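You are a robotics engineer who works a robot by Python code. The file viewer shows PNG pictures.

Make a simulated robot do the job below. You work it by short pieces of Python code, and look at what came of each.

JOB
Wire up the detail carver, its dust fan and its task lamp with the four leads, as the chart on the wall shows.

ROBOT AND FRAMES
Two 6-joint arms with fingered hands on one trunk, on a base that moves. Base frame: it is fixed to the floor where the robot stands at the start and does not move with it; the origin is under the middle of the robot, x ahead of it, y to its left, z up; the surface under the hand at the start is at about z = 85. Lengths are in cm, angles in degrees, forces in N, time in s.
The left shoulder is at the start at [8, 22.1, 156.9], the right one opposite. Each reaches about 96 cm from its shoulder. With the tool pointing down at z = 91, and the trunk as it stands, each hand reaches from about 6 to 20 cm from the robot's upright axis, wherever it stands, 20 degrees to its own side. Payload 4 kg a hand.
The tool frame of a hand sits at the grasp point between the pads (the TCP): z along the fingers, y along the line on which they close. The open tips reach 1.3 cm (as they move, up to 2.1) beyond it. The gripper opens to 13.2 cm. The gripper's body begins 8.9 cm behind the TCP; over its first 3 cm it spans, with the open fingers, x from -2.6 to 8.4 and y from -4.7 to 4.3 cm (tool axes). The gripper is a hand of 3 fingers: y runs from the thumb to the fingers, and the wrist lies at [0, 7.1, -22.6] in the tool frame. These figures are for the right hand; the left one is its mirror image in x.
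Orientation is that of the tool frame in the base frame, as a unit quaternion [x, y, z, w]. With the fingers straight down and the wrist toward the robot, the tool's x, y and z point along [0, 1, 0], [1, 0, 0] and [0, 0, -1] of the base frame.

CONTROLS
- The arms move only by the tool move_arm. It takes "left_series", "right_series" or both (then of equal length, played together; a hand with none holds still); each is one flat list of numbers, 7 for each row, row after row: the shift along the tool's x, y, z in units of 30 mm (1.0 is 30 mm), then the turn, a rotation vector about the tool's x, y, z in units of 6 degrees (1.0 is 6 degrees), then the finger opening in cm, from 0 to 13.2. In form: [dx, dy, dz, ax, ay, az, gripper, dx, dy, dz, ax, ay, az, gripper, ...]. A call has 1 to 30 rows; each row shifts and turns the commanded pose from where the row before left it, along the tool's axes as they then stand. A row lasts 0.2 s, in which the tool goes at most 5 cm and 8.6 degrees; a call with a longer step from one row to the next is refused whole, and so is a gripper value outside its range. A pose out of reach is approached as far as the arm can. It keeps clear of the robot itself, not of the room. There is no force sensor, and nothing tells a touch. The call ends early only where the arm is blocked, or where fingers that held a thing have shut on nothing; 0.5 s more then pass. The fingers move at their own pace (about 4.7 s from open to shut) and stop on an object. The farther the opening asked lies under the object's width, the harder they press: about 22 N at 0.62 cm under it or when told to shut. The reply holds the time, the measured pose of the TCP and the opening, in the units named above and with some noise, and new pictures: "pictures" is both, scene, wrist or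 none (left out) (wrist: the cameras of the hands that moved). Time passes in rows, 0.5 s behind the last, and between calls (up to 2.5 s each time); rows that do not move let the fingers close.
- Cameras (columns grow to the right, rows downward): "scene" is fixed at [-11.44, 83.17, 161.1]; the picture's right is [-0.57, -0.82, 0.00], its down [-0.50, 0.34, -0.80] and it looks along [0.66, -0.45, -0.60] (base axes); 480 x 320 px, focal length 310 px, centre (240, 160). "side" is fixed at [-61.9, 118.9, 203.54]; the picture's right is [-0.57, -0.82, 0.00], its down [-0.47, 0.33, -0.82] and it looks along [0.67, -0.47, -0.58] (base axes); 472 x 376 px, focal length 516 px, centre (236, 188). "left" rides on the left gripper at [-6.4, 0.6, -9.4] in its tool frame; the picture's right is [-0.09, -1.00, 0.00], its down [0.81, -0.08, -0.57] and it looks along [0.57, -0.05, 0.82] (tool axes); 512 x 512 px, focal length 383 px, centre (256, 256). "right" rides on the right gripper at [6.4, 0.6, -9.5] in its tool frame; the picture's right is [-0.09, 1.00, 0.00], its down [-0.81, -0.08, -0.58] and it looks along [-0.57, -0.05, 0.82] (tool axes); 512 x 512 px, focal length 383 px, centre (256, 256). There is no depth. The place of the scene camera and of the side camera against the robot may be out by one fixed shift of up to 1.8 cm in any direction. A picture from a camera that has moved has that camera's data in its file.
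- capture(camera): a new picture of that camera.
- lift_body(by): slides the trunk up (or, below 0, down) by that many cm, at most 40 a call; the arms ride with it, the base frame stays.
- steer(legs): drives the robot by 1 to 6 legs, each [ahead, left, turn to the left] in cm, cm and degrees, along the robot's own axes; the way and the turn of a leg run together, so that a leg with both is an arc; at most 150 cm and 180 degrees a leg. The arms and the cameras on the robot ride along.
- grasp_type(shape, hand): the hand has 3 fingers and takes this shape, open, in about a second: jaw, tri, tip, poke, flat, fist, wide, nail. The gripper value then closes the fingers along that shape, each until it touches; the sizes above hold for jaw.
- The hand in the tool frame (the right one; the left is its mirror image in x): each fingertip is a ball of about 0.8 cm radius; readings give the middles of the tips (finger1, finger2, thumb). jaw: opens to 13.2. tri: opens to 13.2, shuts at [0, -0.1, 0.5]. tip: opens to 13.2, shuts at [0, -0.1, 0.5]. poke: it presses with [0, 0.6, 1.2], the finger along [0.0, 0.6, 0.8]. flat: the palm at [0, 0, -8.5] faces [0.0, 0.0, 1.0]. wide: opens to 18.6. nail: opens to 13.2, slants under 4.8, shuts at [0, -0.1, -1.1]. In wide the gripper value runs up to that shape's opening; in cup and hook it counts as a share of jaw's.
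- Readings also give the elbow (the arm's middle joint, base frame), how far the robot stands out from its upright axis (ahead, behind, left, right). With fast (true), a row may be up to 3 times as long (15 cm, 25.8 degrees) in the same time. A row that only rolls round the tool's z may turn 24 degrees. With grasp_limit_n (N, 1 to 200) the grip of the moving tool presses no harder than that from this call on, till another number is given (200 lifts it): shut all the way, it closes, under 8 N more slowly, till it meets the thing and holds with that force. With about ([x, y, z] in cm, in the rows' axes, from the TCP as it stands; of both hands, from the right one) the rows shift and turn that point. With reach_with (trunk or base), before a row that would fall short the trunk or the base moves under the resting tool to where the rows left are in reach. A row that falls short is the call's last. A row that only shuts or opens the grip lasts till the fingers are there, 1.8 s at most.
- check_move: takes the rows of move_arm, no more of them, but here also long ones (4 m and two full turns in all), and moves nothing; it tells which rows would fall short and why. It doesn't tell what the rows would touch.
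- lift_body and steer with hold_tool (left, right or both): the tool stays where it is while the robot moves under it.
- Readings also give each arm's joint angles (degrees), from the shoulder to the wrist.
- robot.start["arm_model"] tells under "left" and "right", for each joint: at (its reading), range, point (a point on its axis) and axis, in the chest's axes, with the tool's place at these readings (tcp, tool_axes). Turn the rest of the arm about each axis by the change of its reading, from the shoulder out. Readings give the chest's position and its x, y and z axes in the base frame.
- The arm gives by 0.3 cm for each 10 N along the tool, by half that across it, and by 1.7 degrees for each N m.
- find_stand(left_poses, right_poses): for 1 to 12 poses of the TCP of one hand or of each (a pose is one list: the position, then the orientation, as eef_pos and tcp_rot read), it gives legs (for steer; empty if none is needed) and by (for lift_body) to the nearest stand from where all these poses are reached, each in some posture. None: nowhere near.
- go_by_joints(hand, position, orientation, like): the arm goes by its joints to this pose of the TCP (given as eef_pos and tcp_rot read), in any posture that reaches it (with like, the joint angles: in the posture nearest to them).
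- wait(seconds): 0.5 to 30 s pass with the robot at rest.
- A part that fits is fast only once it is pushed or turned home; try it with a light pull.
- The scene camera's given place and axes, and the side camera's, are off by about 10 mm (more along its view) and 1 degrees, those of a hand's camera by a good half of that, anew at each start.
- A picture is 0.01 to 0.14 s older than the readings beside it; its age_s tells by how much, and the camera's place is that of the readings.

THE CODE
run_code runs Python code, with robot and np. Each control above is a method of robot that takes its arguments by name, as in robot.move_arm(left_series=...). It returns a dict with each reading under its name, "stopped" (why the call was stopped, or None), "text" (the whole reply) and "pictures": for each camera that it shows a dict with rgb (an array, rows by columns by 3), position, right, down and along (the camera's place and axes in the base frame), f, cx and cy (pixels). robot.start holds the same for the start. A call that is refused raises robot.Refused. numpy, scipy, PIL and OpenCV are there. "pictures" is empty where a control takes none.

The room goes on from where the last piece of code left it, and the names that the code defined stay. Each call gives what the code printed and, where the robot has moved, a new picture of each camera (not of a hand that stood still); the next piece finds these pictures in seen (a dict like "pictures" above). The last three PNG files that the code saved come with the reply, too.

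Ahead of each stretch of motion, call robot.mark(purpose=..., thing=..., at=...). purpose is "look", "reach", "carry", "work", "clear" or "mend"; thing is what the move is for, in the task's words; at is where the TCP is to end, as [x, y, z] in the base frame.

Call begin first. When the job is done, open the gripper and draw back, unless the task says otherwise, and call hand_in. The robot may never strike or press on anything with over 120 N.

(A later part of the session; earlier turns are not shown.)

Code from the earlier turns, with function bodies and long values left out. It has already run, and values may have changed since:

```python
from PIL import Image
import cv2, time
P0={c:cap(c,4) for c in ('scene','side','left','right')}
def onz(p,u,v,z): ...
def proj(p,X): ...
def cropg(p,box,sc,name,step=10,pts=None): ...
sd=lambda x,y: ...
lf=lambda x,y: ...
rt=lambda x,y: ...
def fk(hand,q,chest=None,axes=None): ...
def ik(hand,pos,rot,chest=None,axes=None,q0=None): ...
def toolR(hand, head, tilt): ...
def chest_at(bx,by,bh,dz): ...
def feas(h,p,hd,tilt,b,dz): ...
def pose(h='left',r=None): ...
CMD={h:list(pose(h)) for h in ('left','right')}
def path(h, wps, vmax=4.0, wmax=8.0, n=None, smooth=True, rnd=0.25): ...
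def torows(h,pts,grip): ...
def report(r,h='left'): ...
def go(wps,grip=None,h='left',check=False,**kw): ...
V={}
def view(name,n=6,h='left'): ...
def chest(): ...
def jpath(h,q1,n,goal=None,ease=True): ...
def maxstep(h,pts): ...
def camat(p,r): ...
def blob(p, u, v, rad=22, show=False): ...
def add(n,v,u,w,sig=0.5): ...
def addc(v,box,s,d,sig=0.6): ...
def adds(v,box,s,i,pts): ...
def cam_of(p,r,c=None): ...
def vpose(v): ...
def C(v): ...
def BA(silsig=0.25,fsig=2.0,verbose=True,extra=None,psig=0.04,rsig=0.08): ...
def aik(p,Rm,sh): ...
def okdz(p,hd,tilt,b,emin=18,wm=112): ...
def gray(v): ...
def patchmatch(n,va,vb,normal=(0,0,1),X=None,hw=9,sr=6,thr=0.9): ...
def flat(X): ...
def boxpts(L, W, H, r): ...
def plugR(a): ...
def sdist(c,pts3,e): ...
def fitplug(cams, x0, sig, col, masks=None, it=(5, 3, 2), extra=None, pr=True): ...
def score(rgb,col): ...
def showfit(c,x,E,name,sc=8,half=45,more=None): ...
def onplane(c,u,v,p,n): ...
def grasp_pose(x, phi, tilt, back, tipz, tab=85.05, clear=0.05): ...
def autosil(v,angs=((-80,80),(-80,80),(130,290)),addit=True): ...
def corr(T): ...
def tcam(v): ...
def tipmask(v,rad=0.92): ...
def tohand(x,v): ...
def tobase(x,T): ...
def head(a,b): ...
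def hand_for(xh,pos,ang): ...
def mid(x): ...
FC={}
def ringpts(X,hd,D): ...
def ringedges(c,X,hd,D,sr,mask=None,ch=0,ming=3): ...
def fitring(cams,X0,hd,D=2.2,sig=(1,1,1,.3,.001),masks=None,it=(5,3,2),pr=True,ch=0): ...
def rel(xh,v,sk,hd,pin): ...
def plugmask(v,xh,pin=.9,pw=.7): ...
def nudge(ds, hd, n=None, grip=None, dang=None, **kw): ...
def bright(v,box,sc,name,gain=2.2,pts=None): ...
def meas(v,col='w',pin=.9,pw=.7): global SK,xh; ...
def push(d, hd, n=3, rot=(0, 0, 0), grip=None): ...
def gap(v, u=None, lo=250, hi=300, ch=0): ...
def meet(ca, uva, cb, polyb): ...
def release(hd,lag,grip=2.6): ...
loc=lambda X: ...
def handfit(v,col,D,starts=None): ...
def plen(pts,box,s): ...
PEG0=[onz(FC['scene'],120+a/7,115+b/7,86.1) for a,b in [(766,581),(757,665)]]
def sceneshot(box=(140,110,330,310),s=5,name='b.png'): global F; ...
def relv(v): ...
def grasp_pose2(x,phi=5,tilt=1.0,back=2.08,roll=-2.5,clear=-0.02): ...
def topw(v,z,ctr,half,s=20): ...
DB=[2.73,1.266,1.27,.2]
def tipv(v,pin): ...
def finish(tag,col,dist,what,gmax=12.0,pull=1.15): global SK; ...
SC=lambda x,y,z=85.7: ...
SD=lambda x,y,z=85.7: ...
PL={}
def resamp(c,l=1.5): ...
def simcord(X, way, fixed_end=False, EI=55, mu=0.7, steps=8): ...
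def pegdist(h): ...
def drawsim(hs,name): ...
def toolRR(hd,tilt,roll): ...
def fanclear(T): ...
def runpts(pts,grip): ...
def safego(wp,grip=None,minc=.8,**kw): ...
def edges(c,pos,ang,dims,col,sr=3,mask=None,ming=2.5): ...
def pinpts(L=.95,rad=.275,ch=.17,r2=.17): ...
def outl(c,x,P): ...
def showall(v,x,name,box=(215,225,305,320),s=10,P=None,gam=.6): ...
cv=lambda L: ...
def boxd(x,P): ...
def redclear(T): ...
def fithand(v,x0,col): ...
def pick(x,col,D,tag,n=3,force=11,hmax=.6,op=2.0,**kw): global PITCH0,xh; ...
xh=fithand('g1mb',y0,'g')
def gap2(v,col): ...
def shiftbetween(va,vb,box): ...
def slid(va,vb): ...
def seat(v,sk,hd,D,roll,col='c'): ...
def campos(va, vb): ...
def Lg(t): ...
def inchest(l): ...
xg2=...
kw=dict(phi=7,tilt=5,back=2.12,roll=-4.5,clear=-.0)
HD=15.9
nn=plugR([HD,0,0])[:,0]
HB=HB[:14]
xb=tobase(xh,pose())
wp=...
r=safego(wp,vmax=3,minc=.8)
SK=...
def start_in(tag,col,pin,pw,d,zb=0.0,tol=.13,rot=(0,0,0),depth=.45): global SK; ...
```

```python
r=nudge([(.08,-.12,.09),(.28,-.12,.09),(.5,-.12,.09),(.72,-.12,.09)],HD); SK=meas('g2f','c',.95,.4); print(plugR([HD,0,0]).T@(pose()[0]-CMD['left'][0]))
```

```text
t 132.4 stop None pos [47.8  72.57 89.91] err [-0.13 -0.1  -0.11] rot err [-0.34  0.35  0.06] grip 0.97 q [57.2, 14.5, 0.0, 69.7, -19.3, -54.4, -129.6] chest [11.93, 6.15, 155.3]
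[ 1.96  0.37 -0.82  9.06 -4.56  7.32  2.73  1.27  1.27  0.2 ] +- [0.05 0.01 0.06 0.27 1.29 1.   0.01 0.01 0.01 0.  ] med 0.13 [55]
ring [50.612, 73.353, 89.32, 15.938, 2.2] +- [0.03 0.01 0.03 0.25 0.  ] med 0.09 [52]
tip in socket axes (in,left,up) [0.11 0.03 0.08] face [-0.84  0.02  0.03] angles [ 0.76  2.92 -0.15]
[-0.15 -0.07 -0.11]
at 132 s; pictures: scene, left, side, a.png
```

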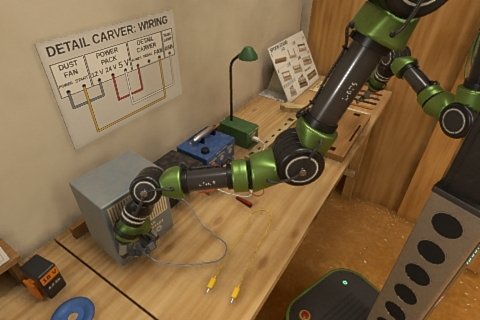

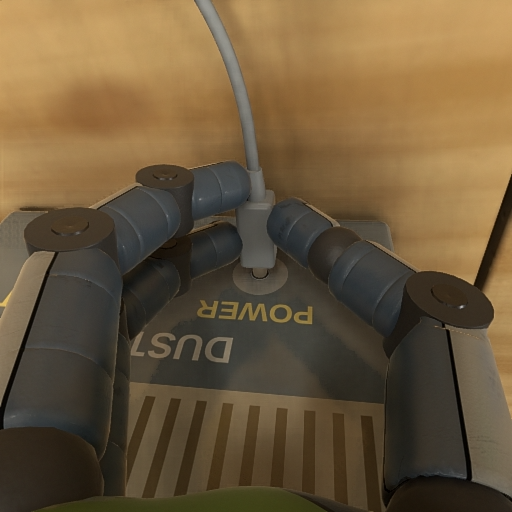

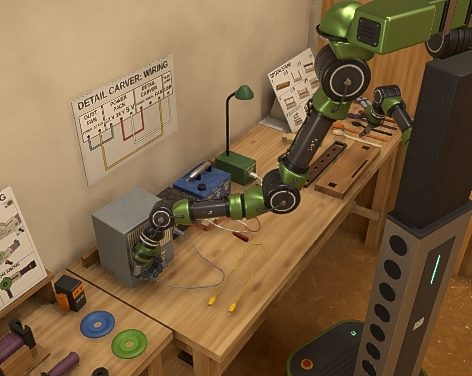

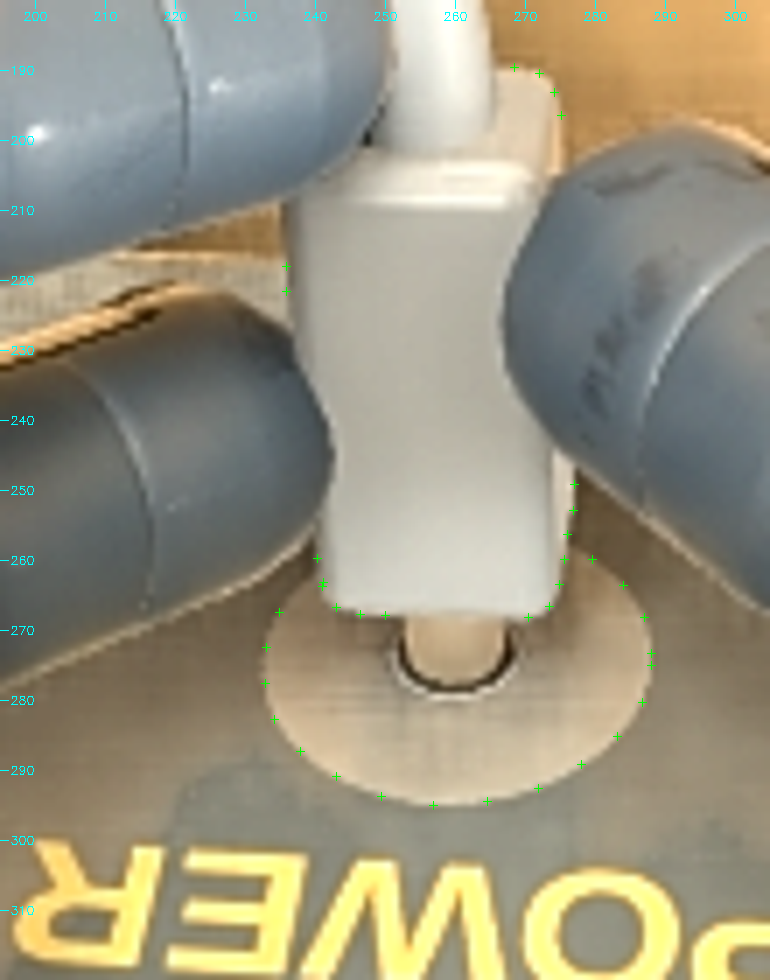

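```python
def depth(v,show=True):
    # how far the plug stands out, from its front top edge against the ring, plug taken as centred
    from scipy.ndimage import gaussian_filter1d
    c=C(v); xb=tobase(xh,vpose(v)); x=np.r_[SK,HD,0,xb[5],xh[6:]]; o=outl(c,x,boxpts(*x[6:])); m=proj(c,SK)
    box=(int(m[0])-38,int(m[1])-25,int(m[0])+38,int(m[1])+28); g=255/np.percentile(V[v]['rgb'][box[1]:box[3],box[0]:box[2]],99.5)
    bright(v,box,12,'b.png',g); im=np.array(Image.open('b.png'))
    for back,colr in ((0,(0,0,255)),(.1,(255,0,255))):
        y=x.copy(); y[:3]-=nn*back; o=outl(c,y,boxpts(*x[6:])); cv2.polylines(im,[((o-box[:2])*12).astype(np.int32)],True,colr,1)
    Image.fromarray(im).save('b.png')
r=nudge([(.1,0,0),(.4,0,.01),(.7,0,.02),(1.0,0,.03),(1.2,0,.03),(1.38,0,.03)],HD,grasp_limit_n=200); SK=meas('g2g','c',.05,.3); print(plugR([HD,0,0]).T@(pose()[0]-CMD['left'][0])); depth('g2g')
```

```text
t 134.0 stop None pos [48.45 72.94 89.9 ] err [-0.81 -0.11 -0.15] rot err [-0.49  0.91  0.02] grip 0.98 q [56.3, 16.1, 0.0, 67.6, -20.2, -54.6, -128.5] chest [11.79, 6.24, 155.35]
[ 1.88  0.37 -0.82 10.39 -4.92 15.9   2.73  1.27  1.27  0.2 ] +- [0.05 0.01 0.06 0.38 1.31 1.5  0.01 0.01 0.01 0.  ] med 0.09 [46]
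ring [50.651, 73.534, 89.187, 15.913, 2.2] +- [0.1  0.02 0.09 0.29 0.  ] med 0.1 [29]
tip in socket axes (in,left,up) [-0.23  0.04  0.13] face [-0.28  0.04  0.13] angles [2.   1.81 8.29]
[-0.81  0.11 -0.15]
at 134 s; pictures: scene, left, side, a.png, b.png
```

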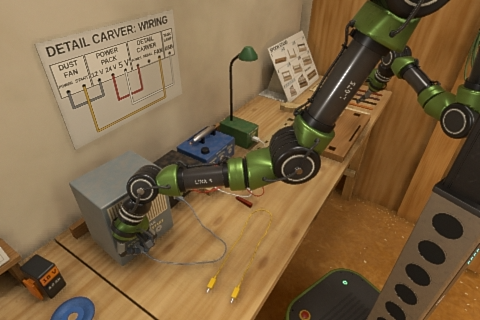

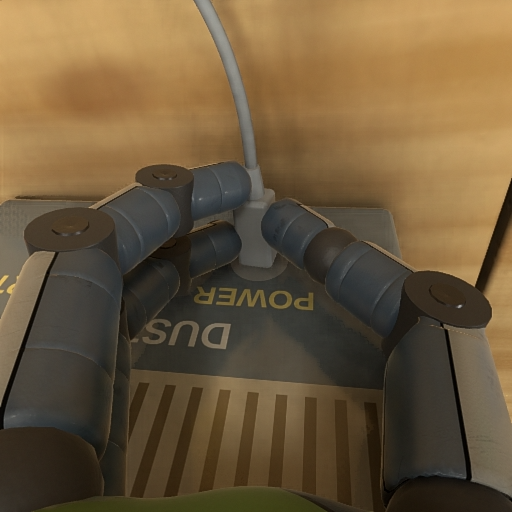

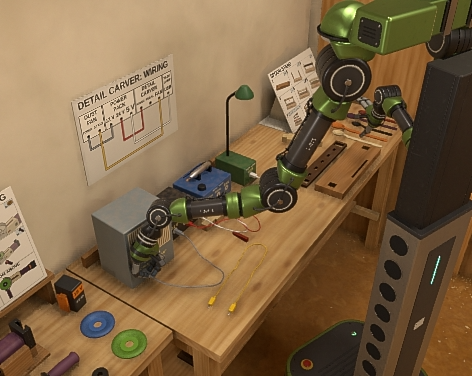

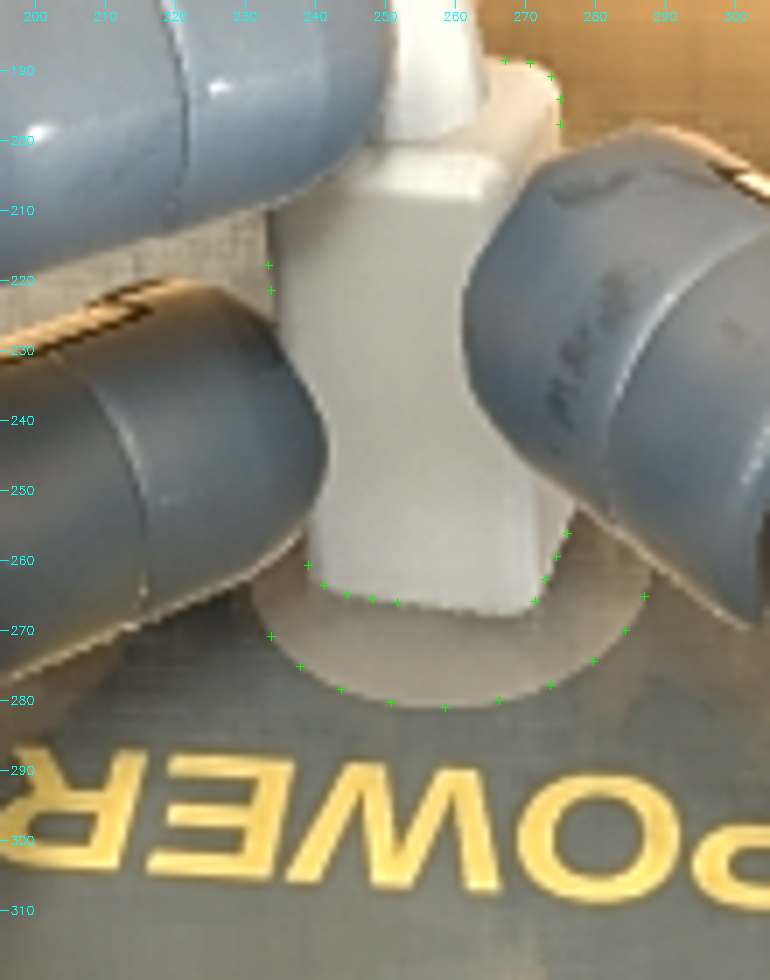

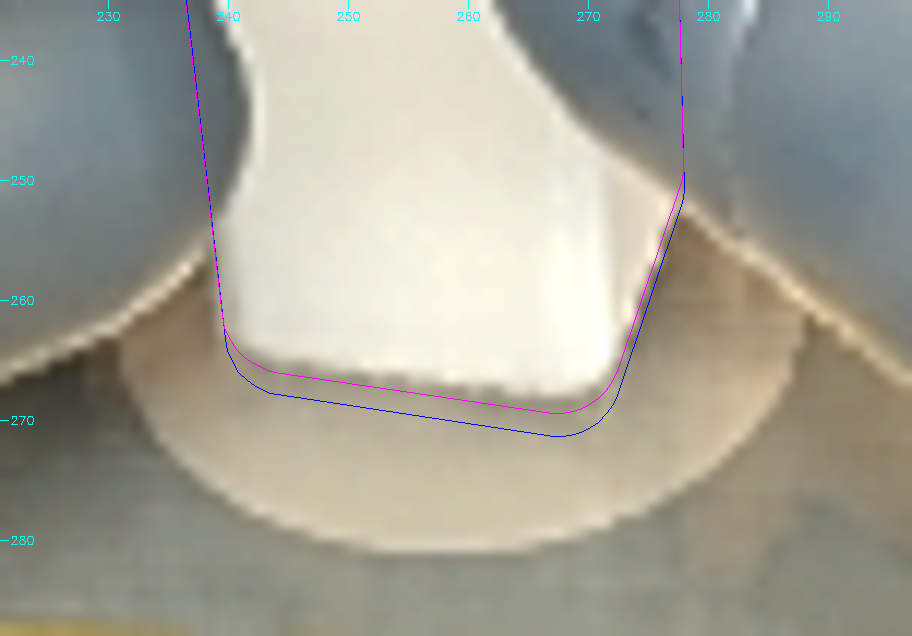

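```python
r=nudge([(.13,-.03,0),(.26,-.05,.0)],HD); SK=meas('g2h','c',.05,.3); print(plugR([HD,0,0]).T@(pose()[0]-CMD['left'][0])); depth('g2h'); slid('g2g','g2h')
for nm,box in (('table',(40,30,150,130)),('label',(195,286,315,315)),('grille',(140,365,380,420)),('plug edge',(243,260,270,273))): print(nm,shiftbetween('g2g','g2h',box))
```

```text
t 134.7 stop None pos [48.6  72.76 89.93] err [-0.92 -0.32 -0.12] rot err [-0.49  0.91  0.02] grip 0.98 q [56.2, 16.2, 0.0, 67.5, -20.4, -54.9, -128.3] chest [11.78, 6.02, 155.33]
[ 1.87  0.4  -0.93 10.96 -5.53 17.31  2.73  1.27  1.27  0.2 ] +- [0.05 0.01 0.07 0.38 1.29 1.57 0.01 0.01 0.01 0.  ] med 0.09 [46]
ring [50.758, 73.368, 89.09, 15.908, 2.2] +- [0.14 0.02 0.13 0.3  0.  ] med 0.08 [26]
tip in socket axes (in,left,up) [-0.18  0.04  0.14] face [-0.23  0.03  0.14] angles [2.47 1.13 9.64]
[-0.97 -0.05 -0.12]
plug tail [ 0.8 -0.1] face [ 1.1 -3.5] came out by cm -0.159
table [ 0.7 -2.5]
label [ 1.1 -3.5]
grille [ 1.4 -4.6]
plug edge [ 0.7 -2. ]
at 135 s; pictures: scene, side, a.png, b.png
```

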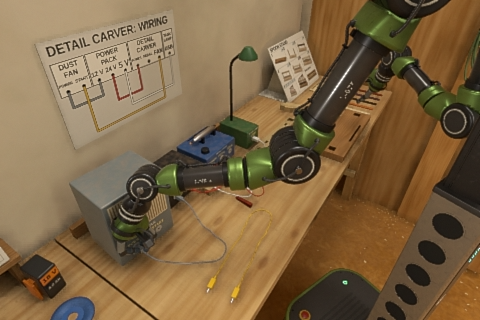

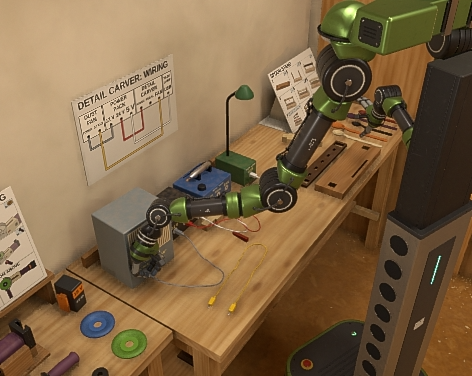

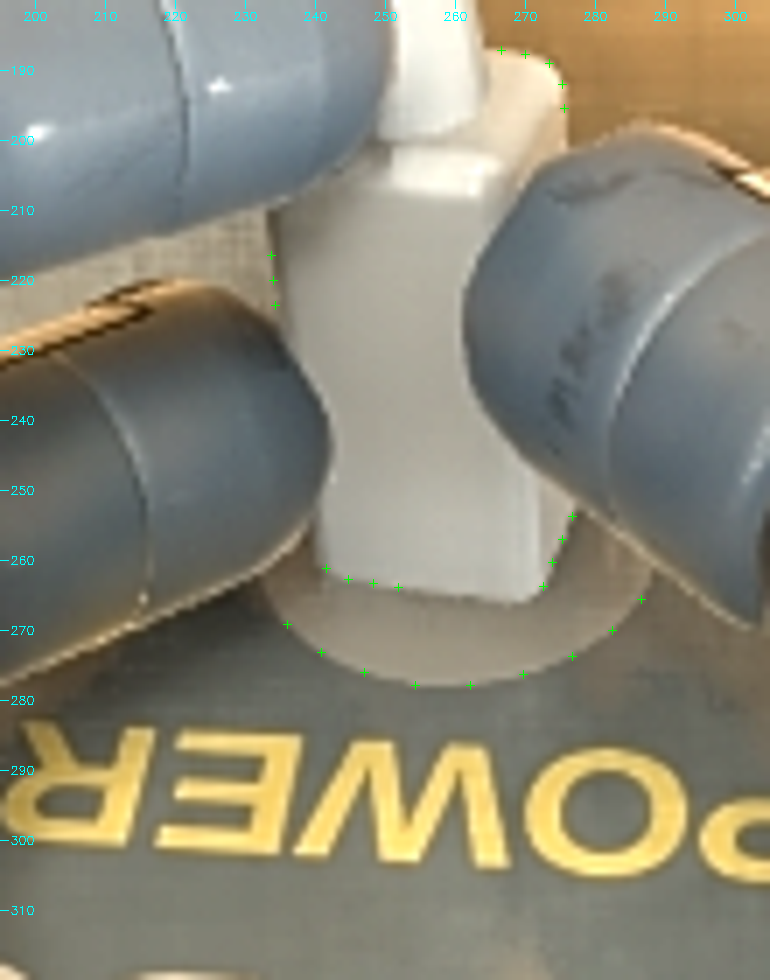

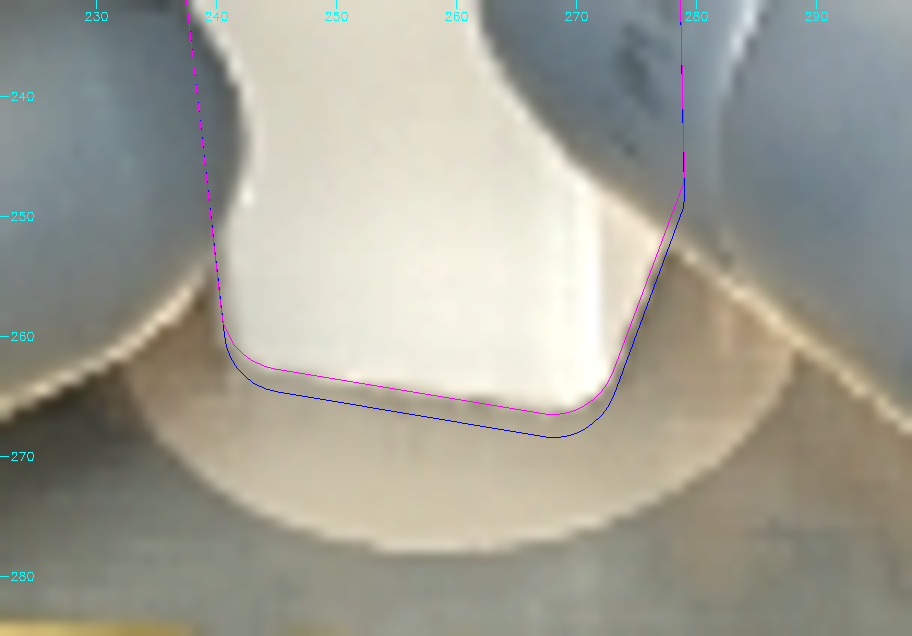

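```python
def adv(va,vb):
    u,w=proj(tcam(va),xh[:3]+plugR(xh[3:6])@[0,0,xh[8]/2-.06]).astype(int)
    a=shiftbetween(va,vb,(u-14,w-6,u+16,w+6)); b=shiftbetween(va,vb,(u-25,w+8,u+28,w+34)); o=(a[1]-b[1])/19.5; print('edge',a,'face',b,'went in by cm',round(o,3)); return o
r=nudge([(.17,0,0)],HD); SK=meas('g2h2','c',.05,.3); print(plugR([HD,0,0]).T@(pose()[0]-CMD['left'][0])); depth('g2h2'); o=adv('g2h','g2h2')
```

```text
t 135.1 stop None pos [48.64 72.77 89.98] err [-1.05 -0.35 -0.07] rot err [-0.51  1.14  0.12] grip 0.98 q [56.1, 16.3, 0.0, 67.4, -20.5, -55.0, -128.3] chest [11.75, 6.0, 155.33]
[ 1.86  0.41 -0.97 11.24 -5.7  18.84  2.73  1.27  1.26  0.2 ] +- [0.05 0.02 0.07 0.41 1.28 1.68 0.01 0.01 0.01 0.  ] med 0.08 [44]
ring [50.704, 73.366, 89.139, 15.915, 2.2] +- [0.15 0.02 0.14 0.3  0.  ] med 0.03 [25]
tip in socket axes (in,left,up) [-0.1   0.03  0.09] face [-0.15  0.03  0.09] angles [ 2.83  0.69 11.19]
[-1.1  -0.05 -0.07]
edge [ 0.2 -0.9] face [ 0.2 -1.5] went in by cm 0.031
at 135 s; pictures: scene, side, a.png, b.png
```

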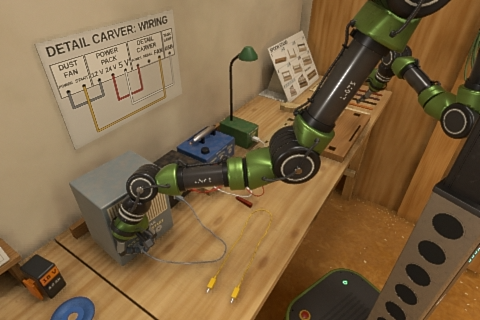

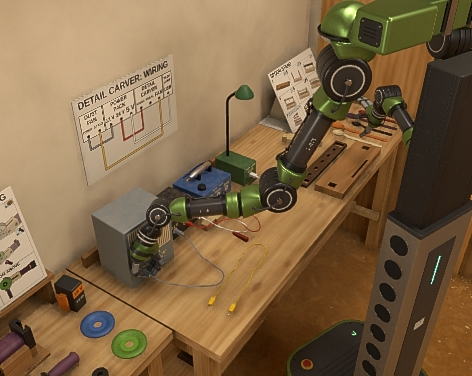

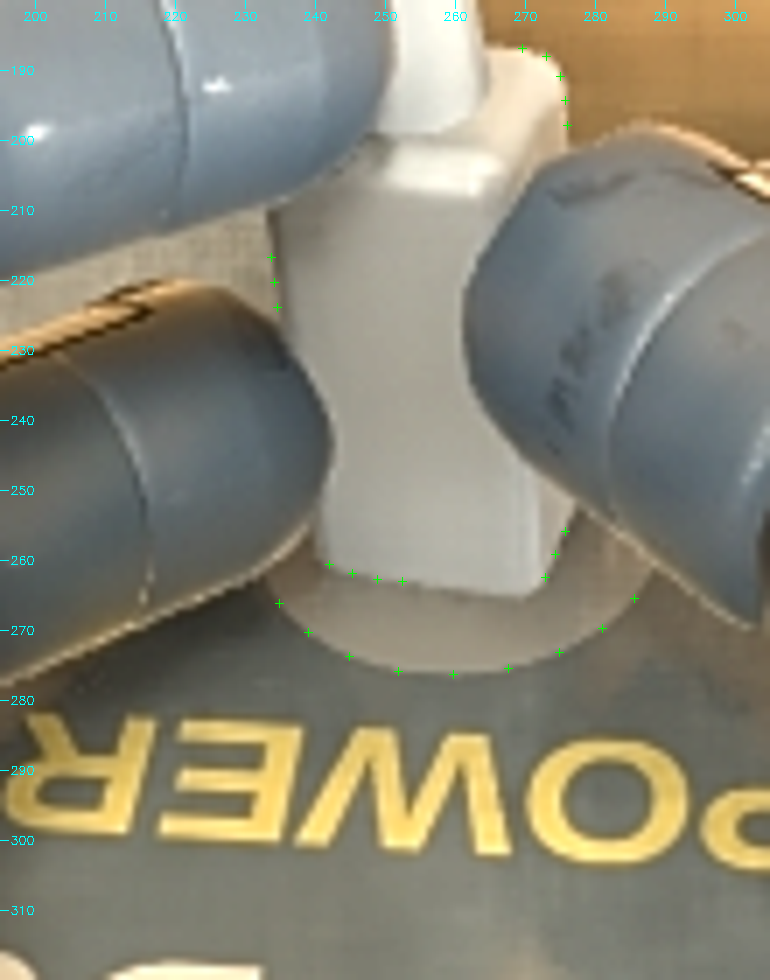

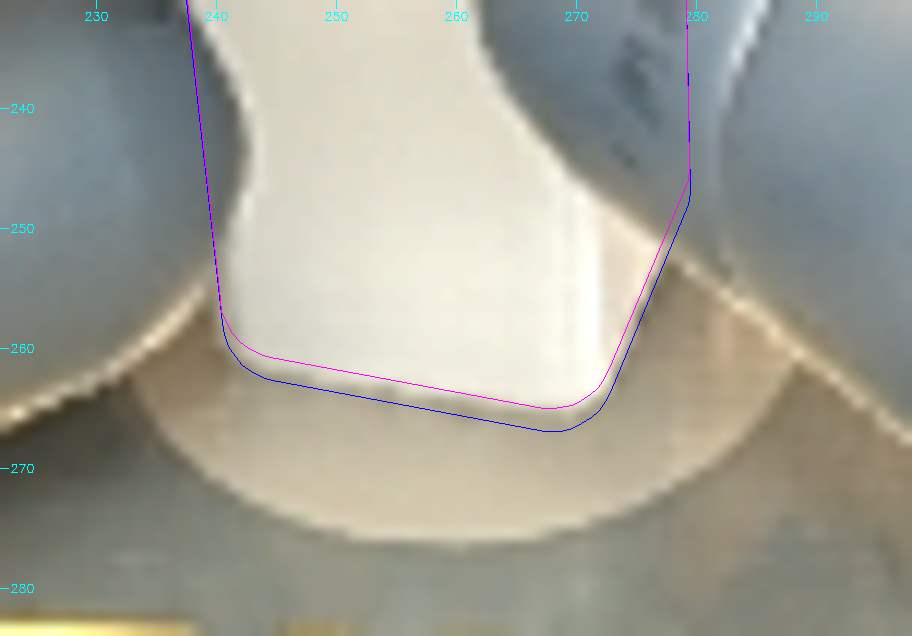

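```python
robot.mark(purpose='work',thing='light pull on the grey plug in fan POWER',at=pose()[0].tolist())
r=push((-1.55,0,-.05),HD,n=4); SK=meas('g2i','c',.05,.3); o=adv('g2h2','g2i'); depth('g2i')
if o>-.07:
    r=release(HD,.15,2.5); SK=meas('g2j','c',.05,.3); depth('g2j'); fPOW=SK.copy()
sceneshot((170,170,290,315),7,'c.png')
```

```text
t 136.2 stop None pos [48.37 72.93 90.  ] err [ 0.18  0.23 -0.  ] rot err [-0.34  0.22  0.07] grip 0.97 q [56.9, 15.1, 0.0, 69.3, -19.5, -54.5, -129.1] chest [12.13, 6.3, 155.33]
lag in socket axes [ 0.23  0.18 -0.  ]
[ 1.97  0.42 -1.   10.35 -5.65 19.03  2.73  1.27  1.27  0.2 ] +- [0.05 0.01 0.07 0.39 1.26 1.61 0.01 0.01 0.01 0.  ] med 0.1 [45]
ring [50.613, 73.541, 89.157, 15.929, 2.2] +- [0.13 0.02 0.11 0.3  0.  ] med 0.1 [28]
tip in socket axes (in,left,up) [-0.15  0.05  0.11] face [-0.2   0.05  0.11] angles [ 1.91  1.79 11.36]
edge [0.2 1.9] face [-0.4  2.6] went in by cm -0.036
t 137.5 stop None pos [48.32 72.59 89.88] err [-0.02 -0.15 -0.12] rot err [-0.34  0.22  0.07] grip 2.55 q [56.8, 14.9, 0.0, 69.4, -19.4, -54.5, -129.1] chest [12.1, 6.19, 155.38]
[ 2.04  0.52 -0.91  9.93 -4.1  18.46  2.73  1.28  1.26  0.2 ] +- [0.05 0.01 0.06 0.19 0.95 0.89 0.01 0.01 0.01 0.  ] med 0.2 [138]
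ring [50.525, 73.343, 89.184, 15.966, 2.2] +- [0.03 0.01 0.03 0.25 0.  ] med 0.08 [48]
tip in socket axes (in,left,up) [-0.08  0.    0.06] face [-0.13  0.    0.05] angles [ 1.7   3.38 10.84]
at 138 s; pictures: scene, left, side, a.png, b.png, c.png
```

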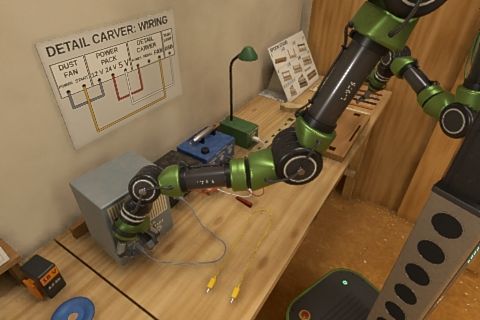

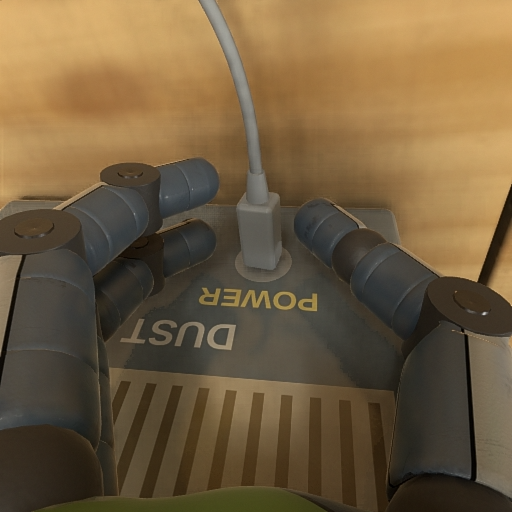

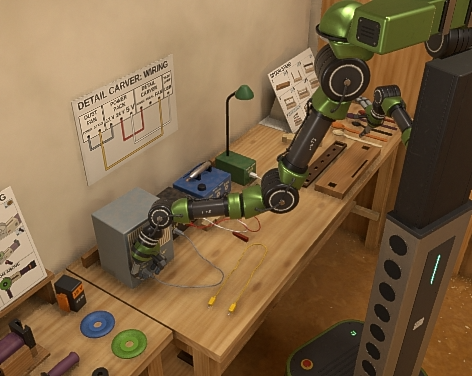

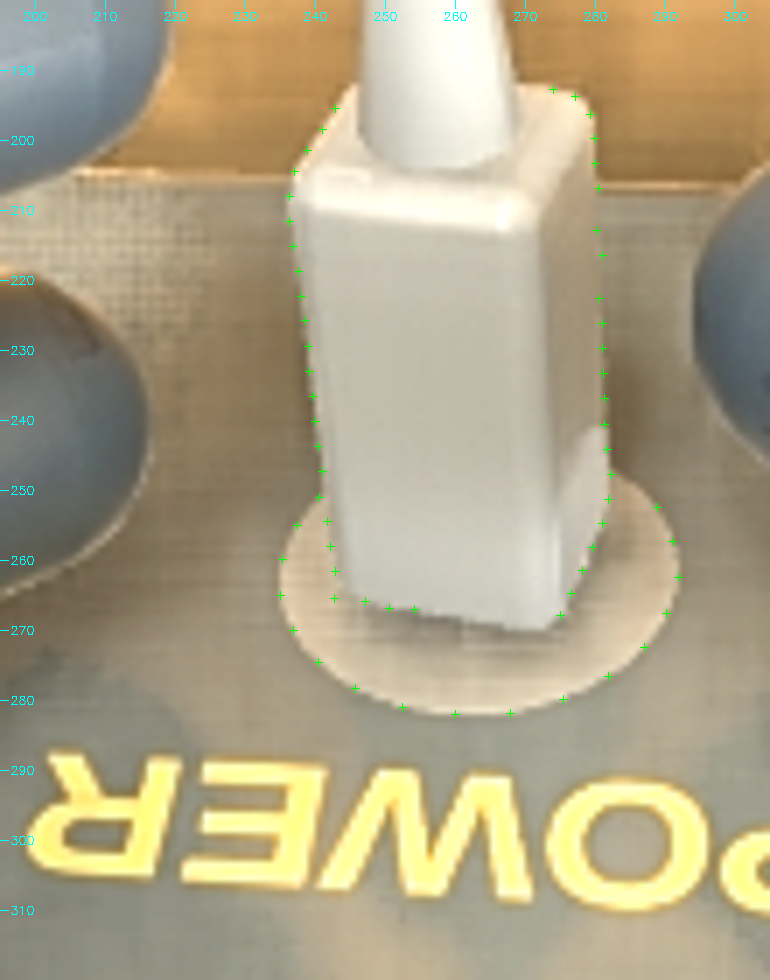

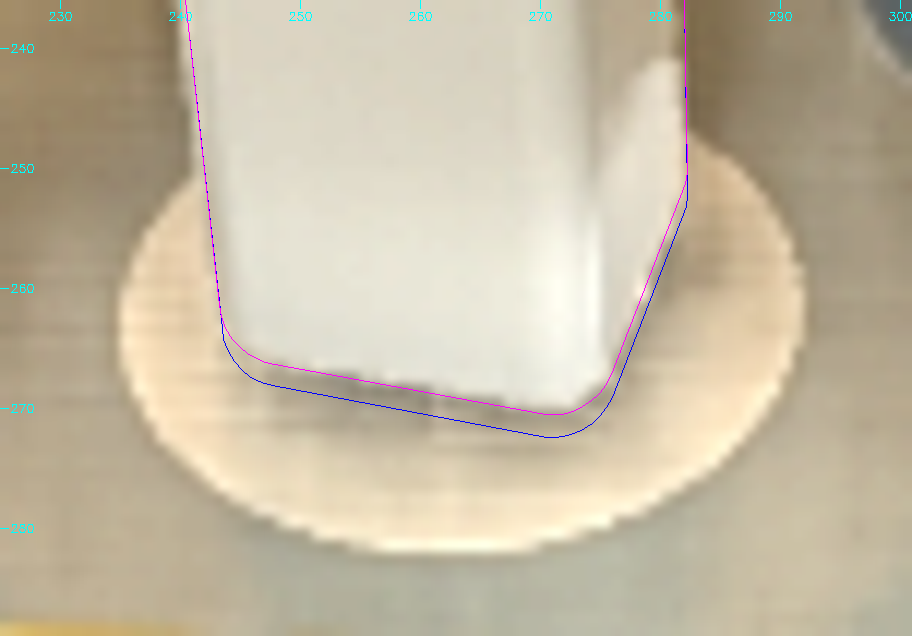

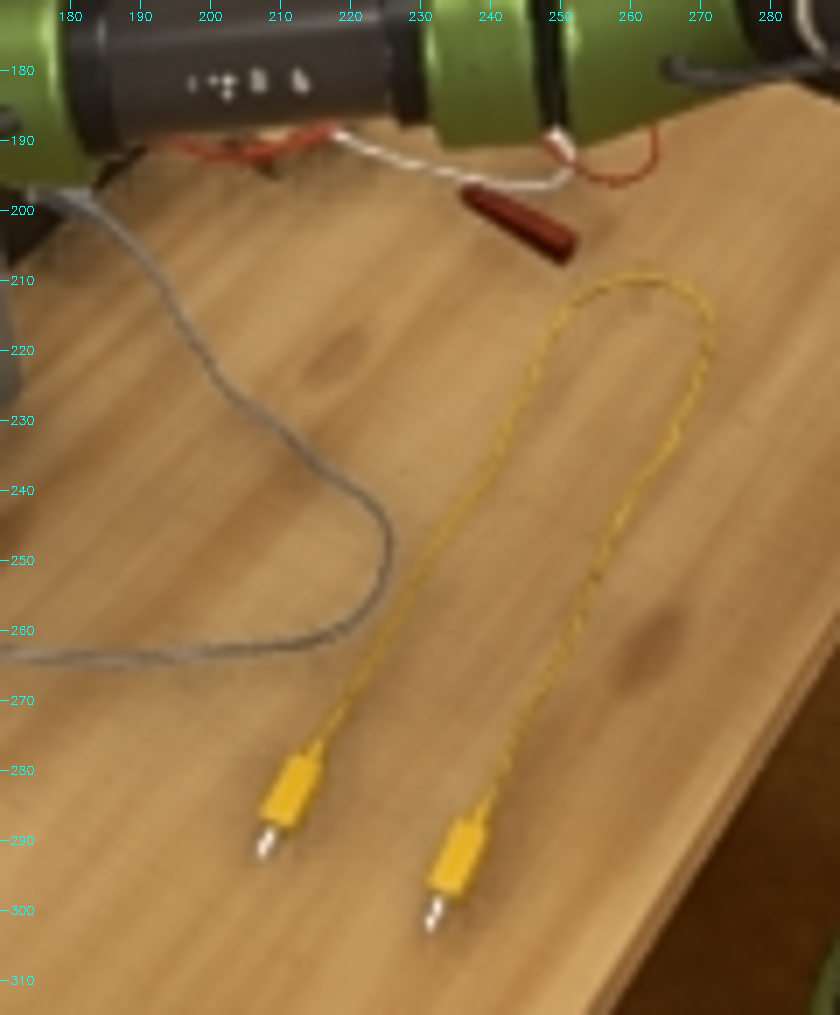

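```python
a,b=onz(FC['scene'],170+466/7,170+191/7,86.0),onz(FC['scene'],170+567/7,170+244/7,86.0); hd=np.degrees(np.arctan2(*(a-b)[1::-1])); m=(a+b)/2; print(a,b,hd)
robot.mark(purpose='mend',thing='put the small red peg back where it lay',at=[*m[:2],86.4])
p0,r0=CMD['left']; f=plugR([hd,0,0])[:,0]
r=safego([(p0+r0@[0,0,-3]-nn*.3,r0),((45,58,94.5),toolRR(10,3,-3)),(np.r_[m[:2],89.5]-f*.5,toolRR(hd,1,-2))],2.5,minc=.3); view('p1',10)
cropg(V['p1'],(190,130,330,330),5,'a.png')
im=[np.array(Image.fromarray(p['rgb']).crop(b).resize((600,600),Image.BICUBIC)) for p,b in ((P0['scene'],(215,190,245,220)),(P0['side'],(211,225,241,255)))]
Image.fromarray(np.hstack(im)).save('b.png')
```

```text
[53.07 37.22 86.  ] [47.29 35.33 86.  ] 18.08377014804423
12 every row is in reach fan (np.float64(1.14), 0)
t 140.4 stop None pos [49.71 36.03 89.28] err [ 0.01 -0.09 -0.22] rot err [ 0.01 -0.19 -0.02] grip 2.52 q [2.9, -9.7, 0.0, 96.6, -37.1, -95.8, -75.5] chest [12.12, 6.06, 155.37]
at 140 s; pictures: scene, left, side, a.png, b.png
```

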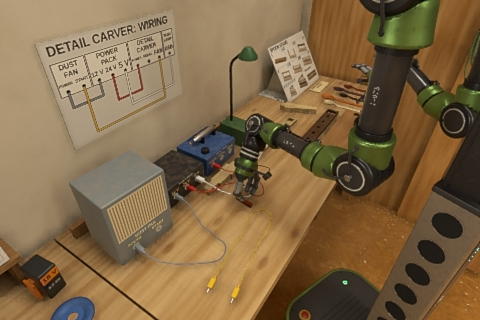

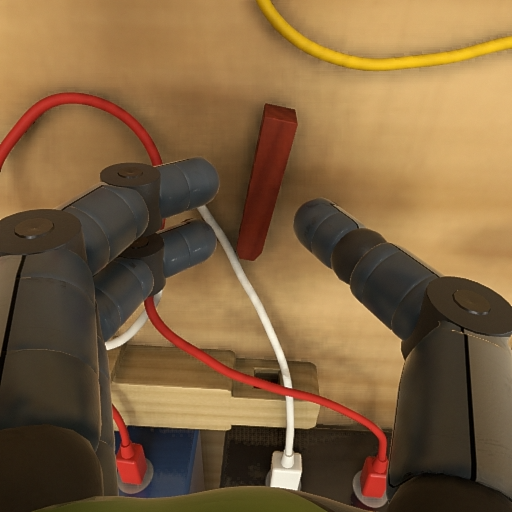

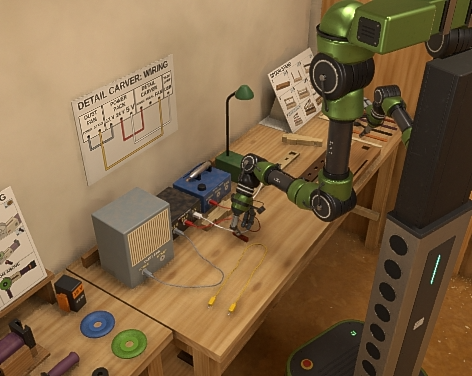

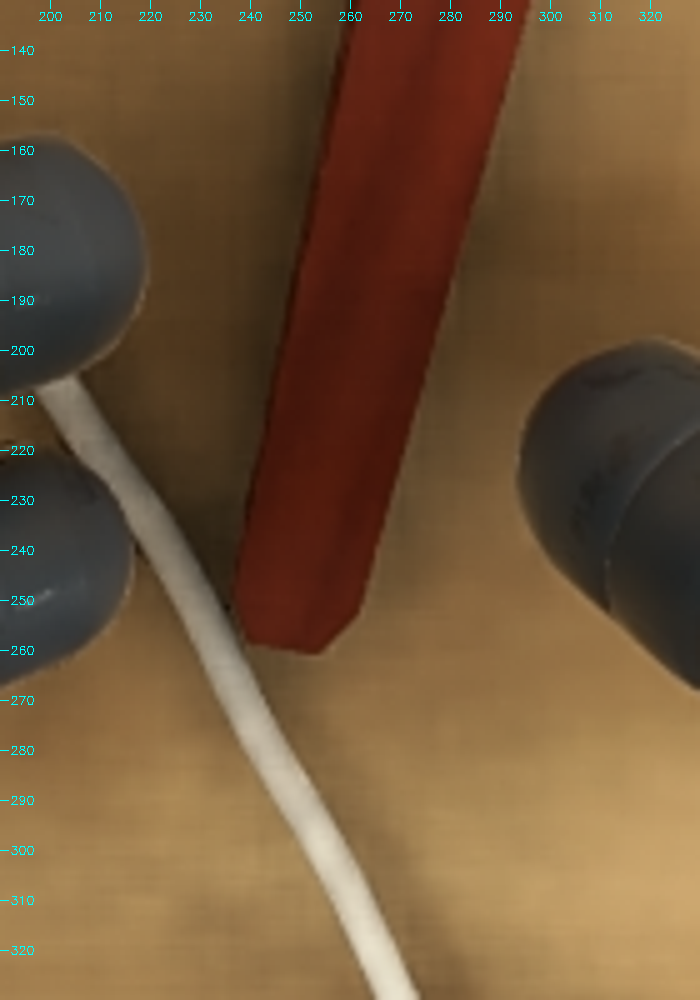

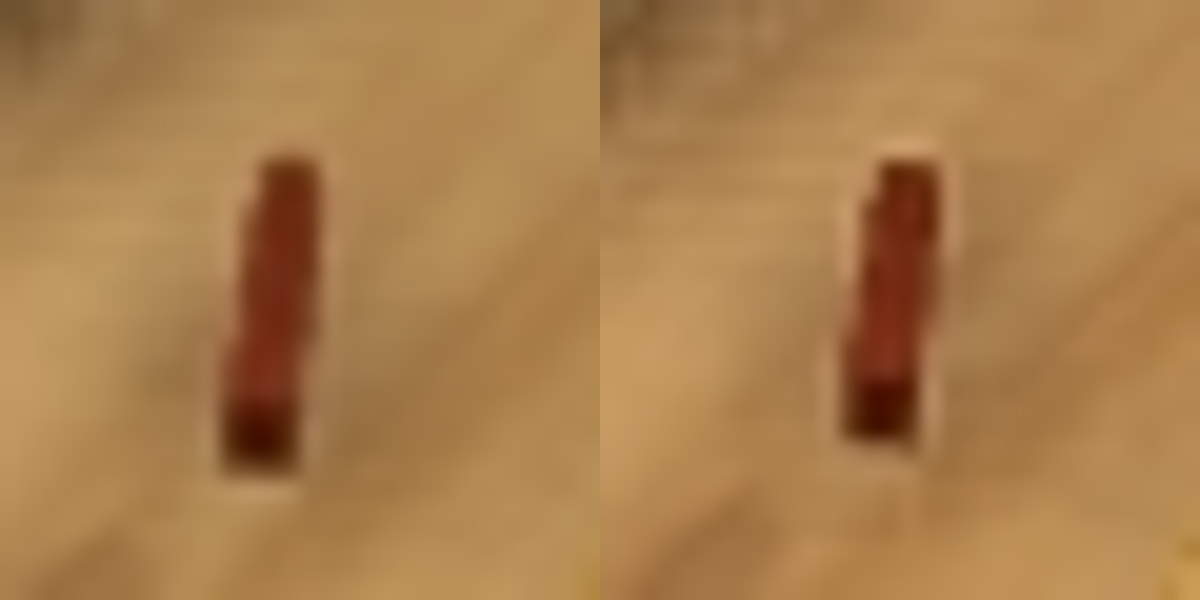

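```python
print(pose()); print(CMD)
print(PEG0)
view('p2')
from PIL import Image
Image.fromarray(C('p2')['rgb']).resize((1024,1024),Image.BICUBIC).save('a.png')
```

```text
(array([49.71, 36.03, 89.28]), array([[ 0.95,  0.31,  0.03],
       [ 0.31, -0.95, -0.03],
       [ 0.02,  0.04, -1.  ]]))
{'left': [array([49.7 , 36.12, 89.5 ]), array([[ 0.95,  0.31,  0.03],
       [ 0.31, -0.95, -0.03],
       [ 0.02,  0.03, -1.  ]])], 'right': [array([ 49.72, -37.21, 109.33]), array([[ 0.34,  0.44,  0.83],
       [ 0.94, -0.16, -0.3 ],
       [ 0.  ,  0.88, -0.47]])]}
[array([54.12, 39.48, 86.1 ]), array([49.69, 42.94, 86.1 ])]
at 140 s; pictures: a.png
```

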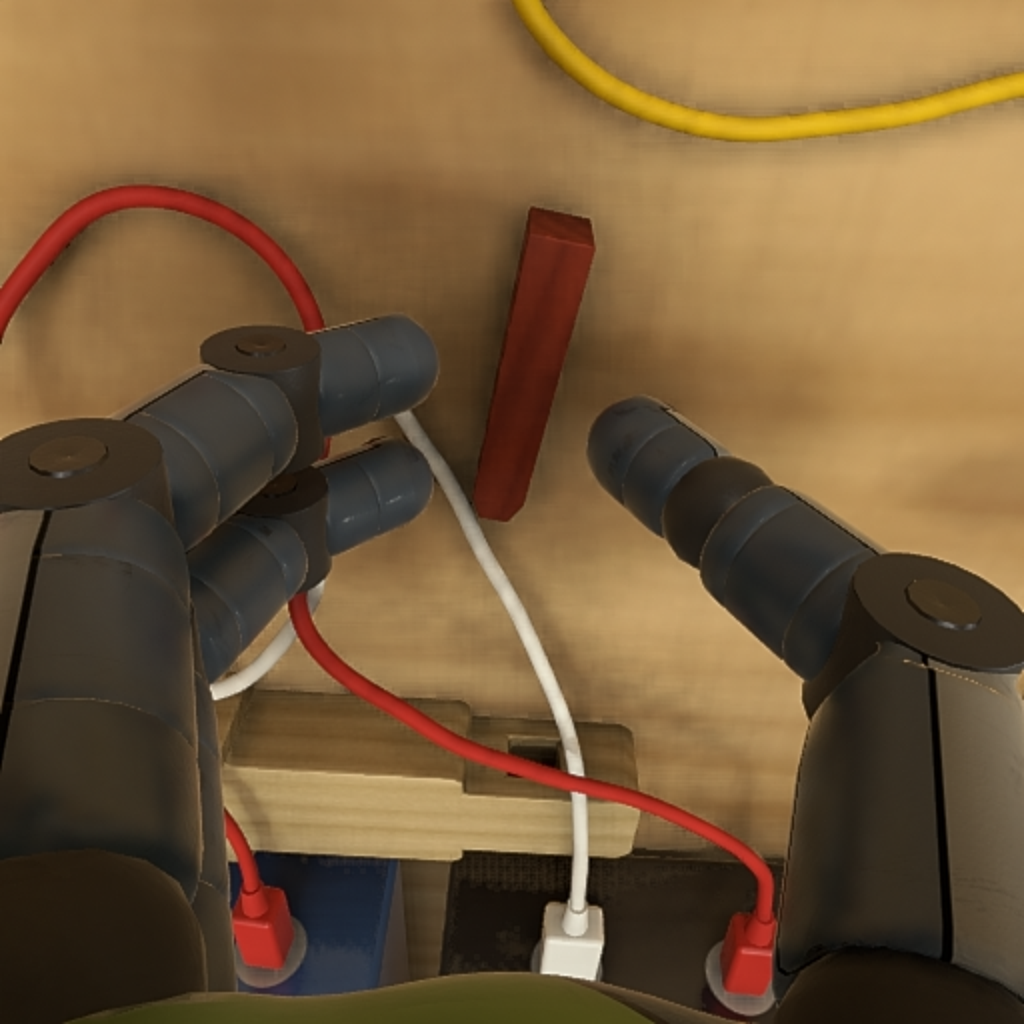

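```python
c=C('p2')
for u,v in [(528/2,234/2),(594/2,248/2),(475/2,506/2),(526/2,505/2)]:
    print(onz(c,u,v,86.15))
for u,v in [(531/2,207/2),(590/2,219/2)]: print(onz(c,u,v,85.07))
print('white')
for u,v in [(400,415),(430,460),(460,505),(490,570),(530,650)]: print(onz(c,u/2,v/2,85.3),onz(c,u/2,v/2,87))
sceneshot()
```

```text
[47.23 35.19 86.15]
[46.97 36.38 86.15]
[53.23 36.57 86.15]
[52.71 37.61 86.15]
[47.05 35.15 85.07]
[46.8  36.26 85.07]
white
[52.22 34.3  85.3 ] [51.2  34.24 87.  ]
[53.05 35.31 85.3 ] [51.94 35.13 87.  ]
[53.95 36.41 85.3 ] [52.74 36.1  87.  ]
[55.55 37.85 85.3 ] [54.15 37.38 87.  ]
[57.78 39.98 85.3 ] [56.12 39.26 87.  ]
at 140 s; pictures: b.png
```

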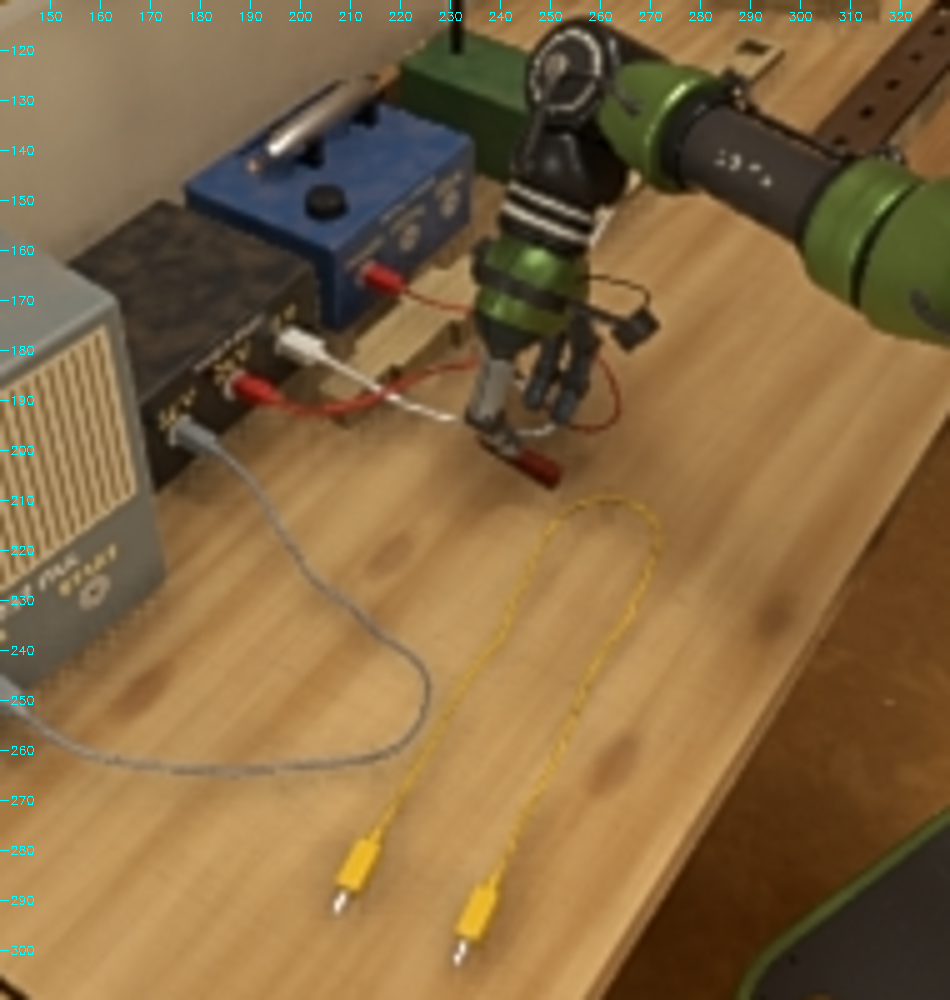

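```python
print(V['p2']['tips'])
print(PL['y1'],PL['y2'])
cropg(P0['scene'],(140,110,330,310),5,'b.png')
```

```text
[[-1.24  2.08  0.54]
 [ 1.18  2.14  0.47]
 [ 0.04 -2.14  0.34]]
[ 29.89  62.1   85.7  121.11   0.     0.     2.73   1.27   1.27   0.2 ] [ 24.1   58.47  85.7  122.05   0.     0.     2.73   1.27   1.27   0.2 ]
at 140 s; pictures: b.png
```

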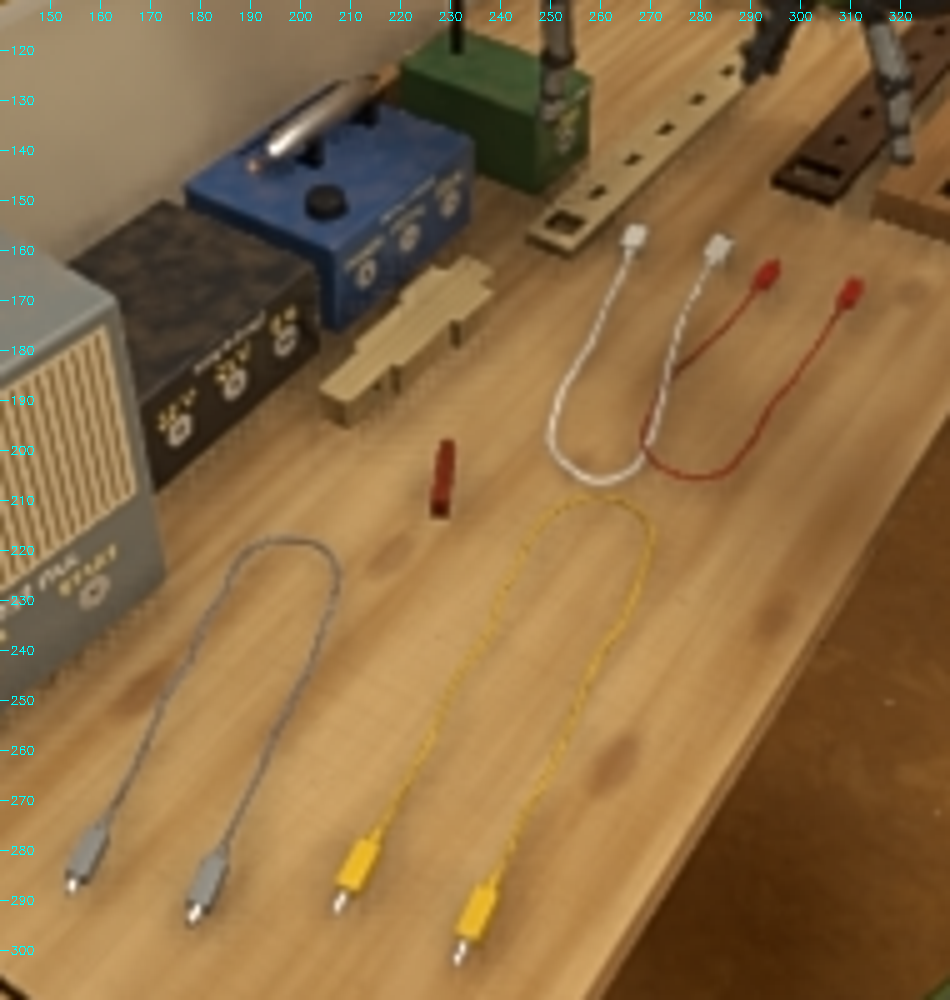

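```python
pg=np.array([53.1,37.12,85.65,12.5,0,0])
G=grasp_pose2(pg,phi=2,tilt=1,back=3.85,roll=-2,clear=.05)
print(G[0])
robot.mark(purpose='mend',thing='grip the wooden peg that the cord pushed aside',at=G[0].tolist())
r=go([corr(G)],grip=1.9,n=3); view('p3'); print(V['p3']['tips']@pose()[1].T+pose()[0])
Image.fromarray(C('p3')['rgb']).resize((1024,1024),Image.BICUBIC).save('a.png')
```

```text
[49.33 36.3  86.39]
t 141.6 stop None pos [49.26 36.31 86.75] err [-0.06 -0.08  0.14] rot err [-0.08  0.25 -0.11] grip 1.97 q [3.3, -10.4, 0.0, 92.6, -37.8, -87.5, -79.3] chest [12.1, 6.07, 155.37]
[[48.39 34.4  86.26]
 [50.76 34.81 86.31]
 [48.89 38.07 86.33]]
at 142 s; pictures: scene, left, side, a.png
```

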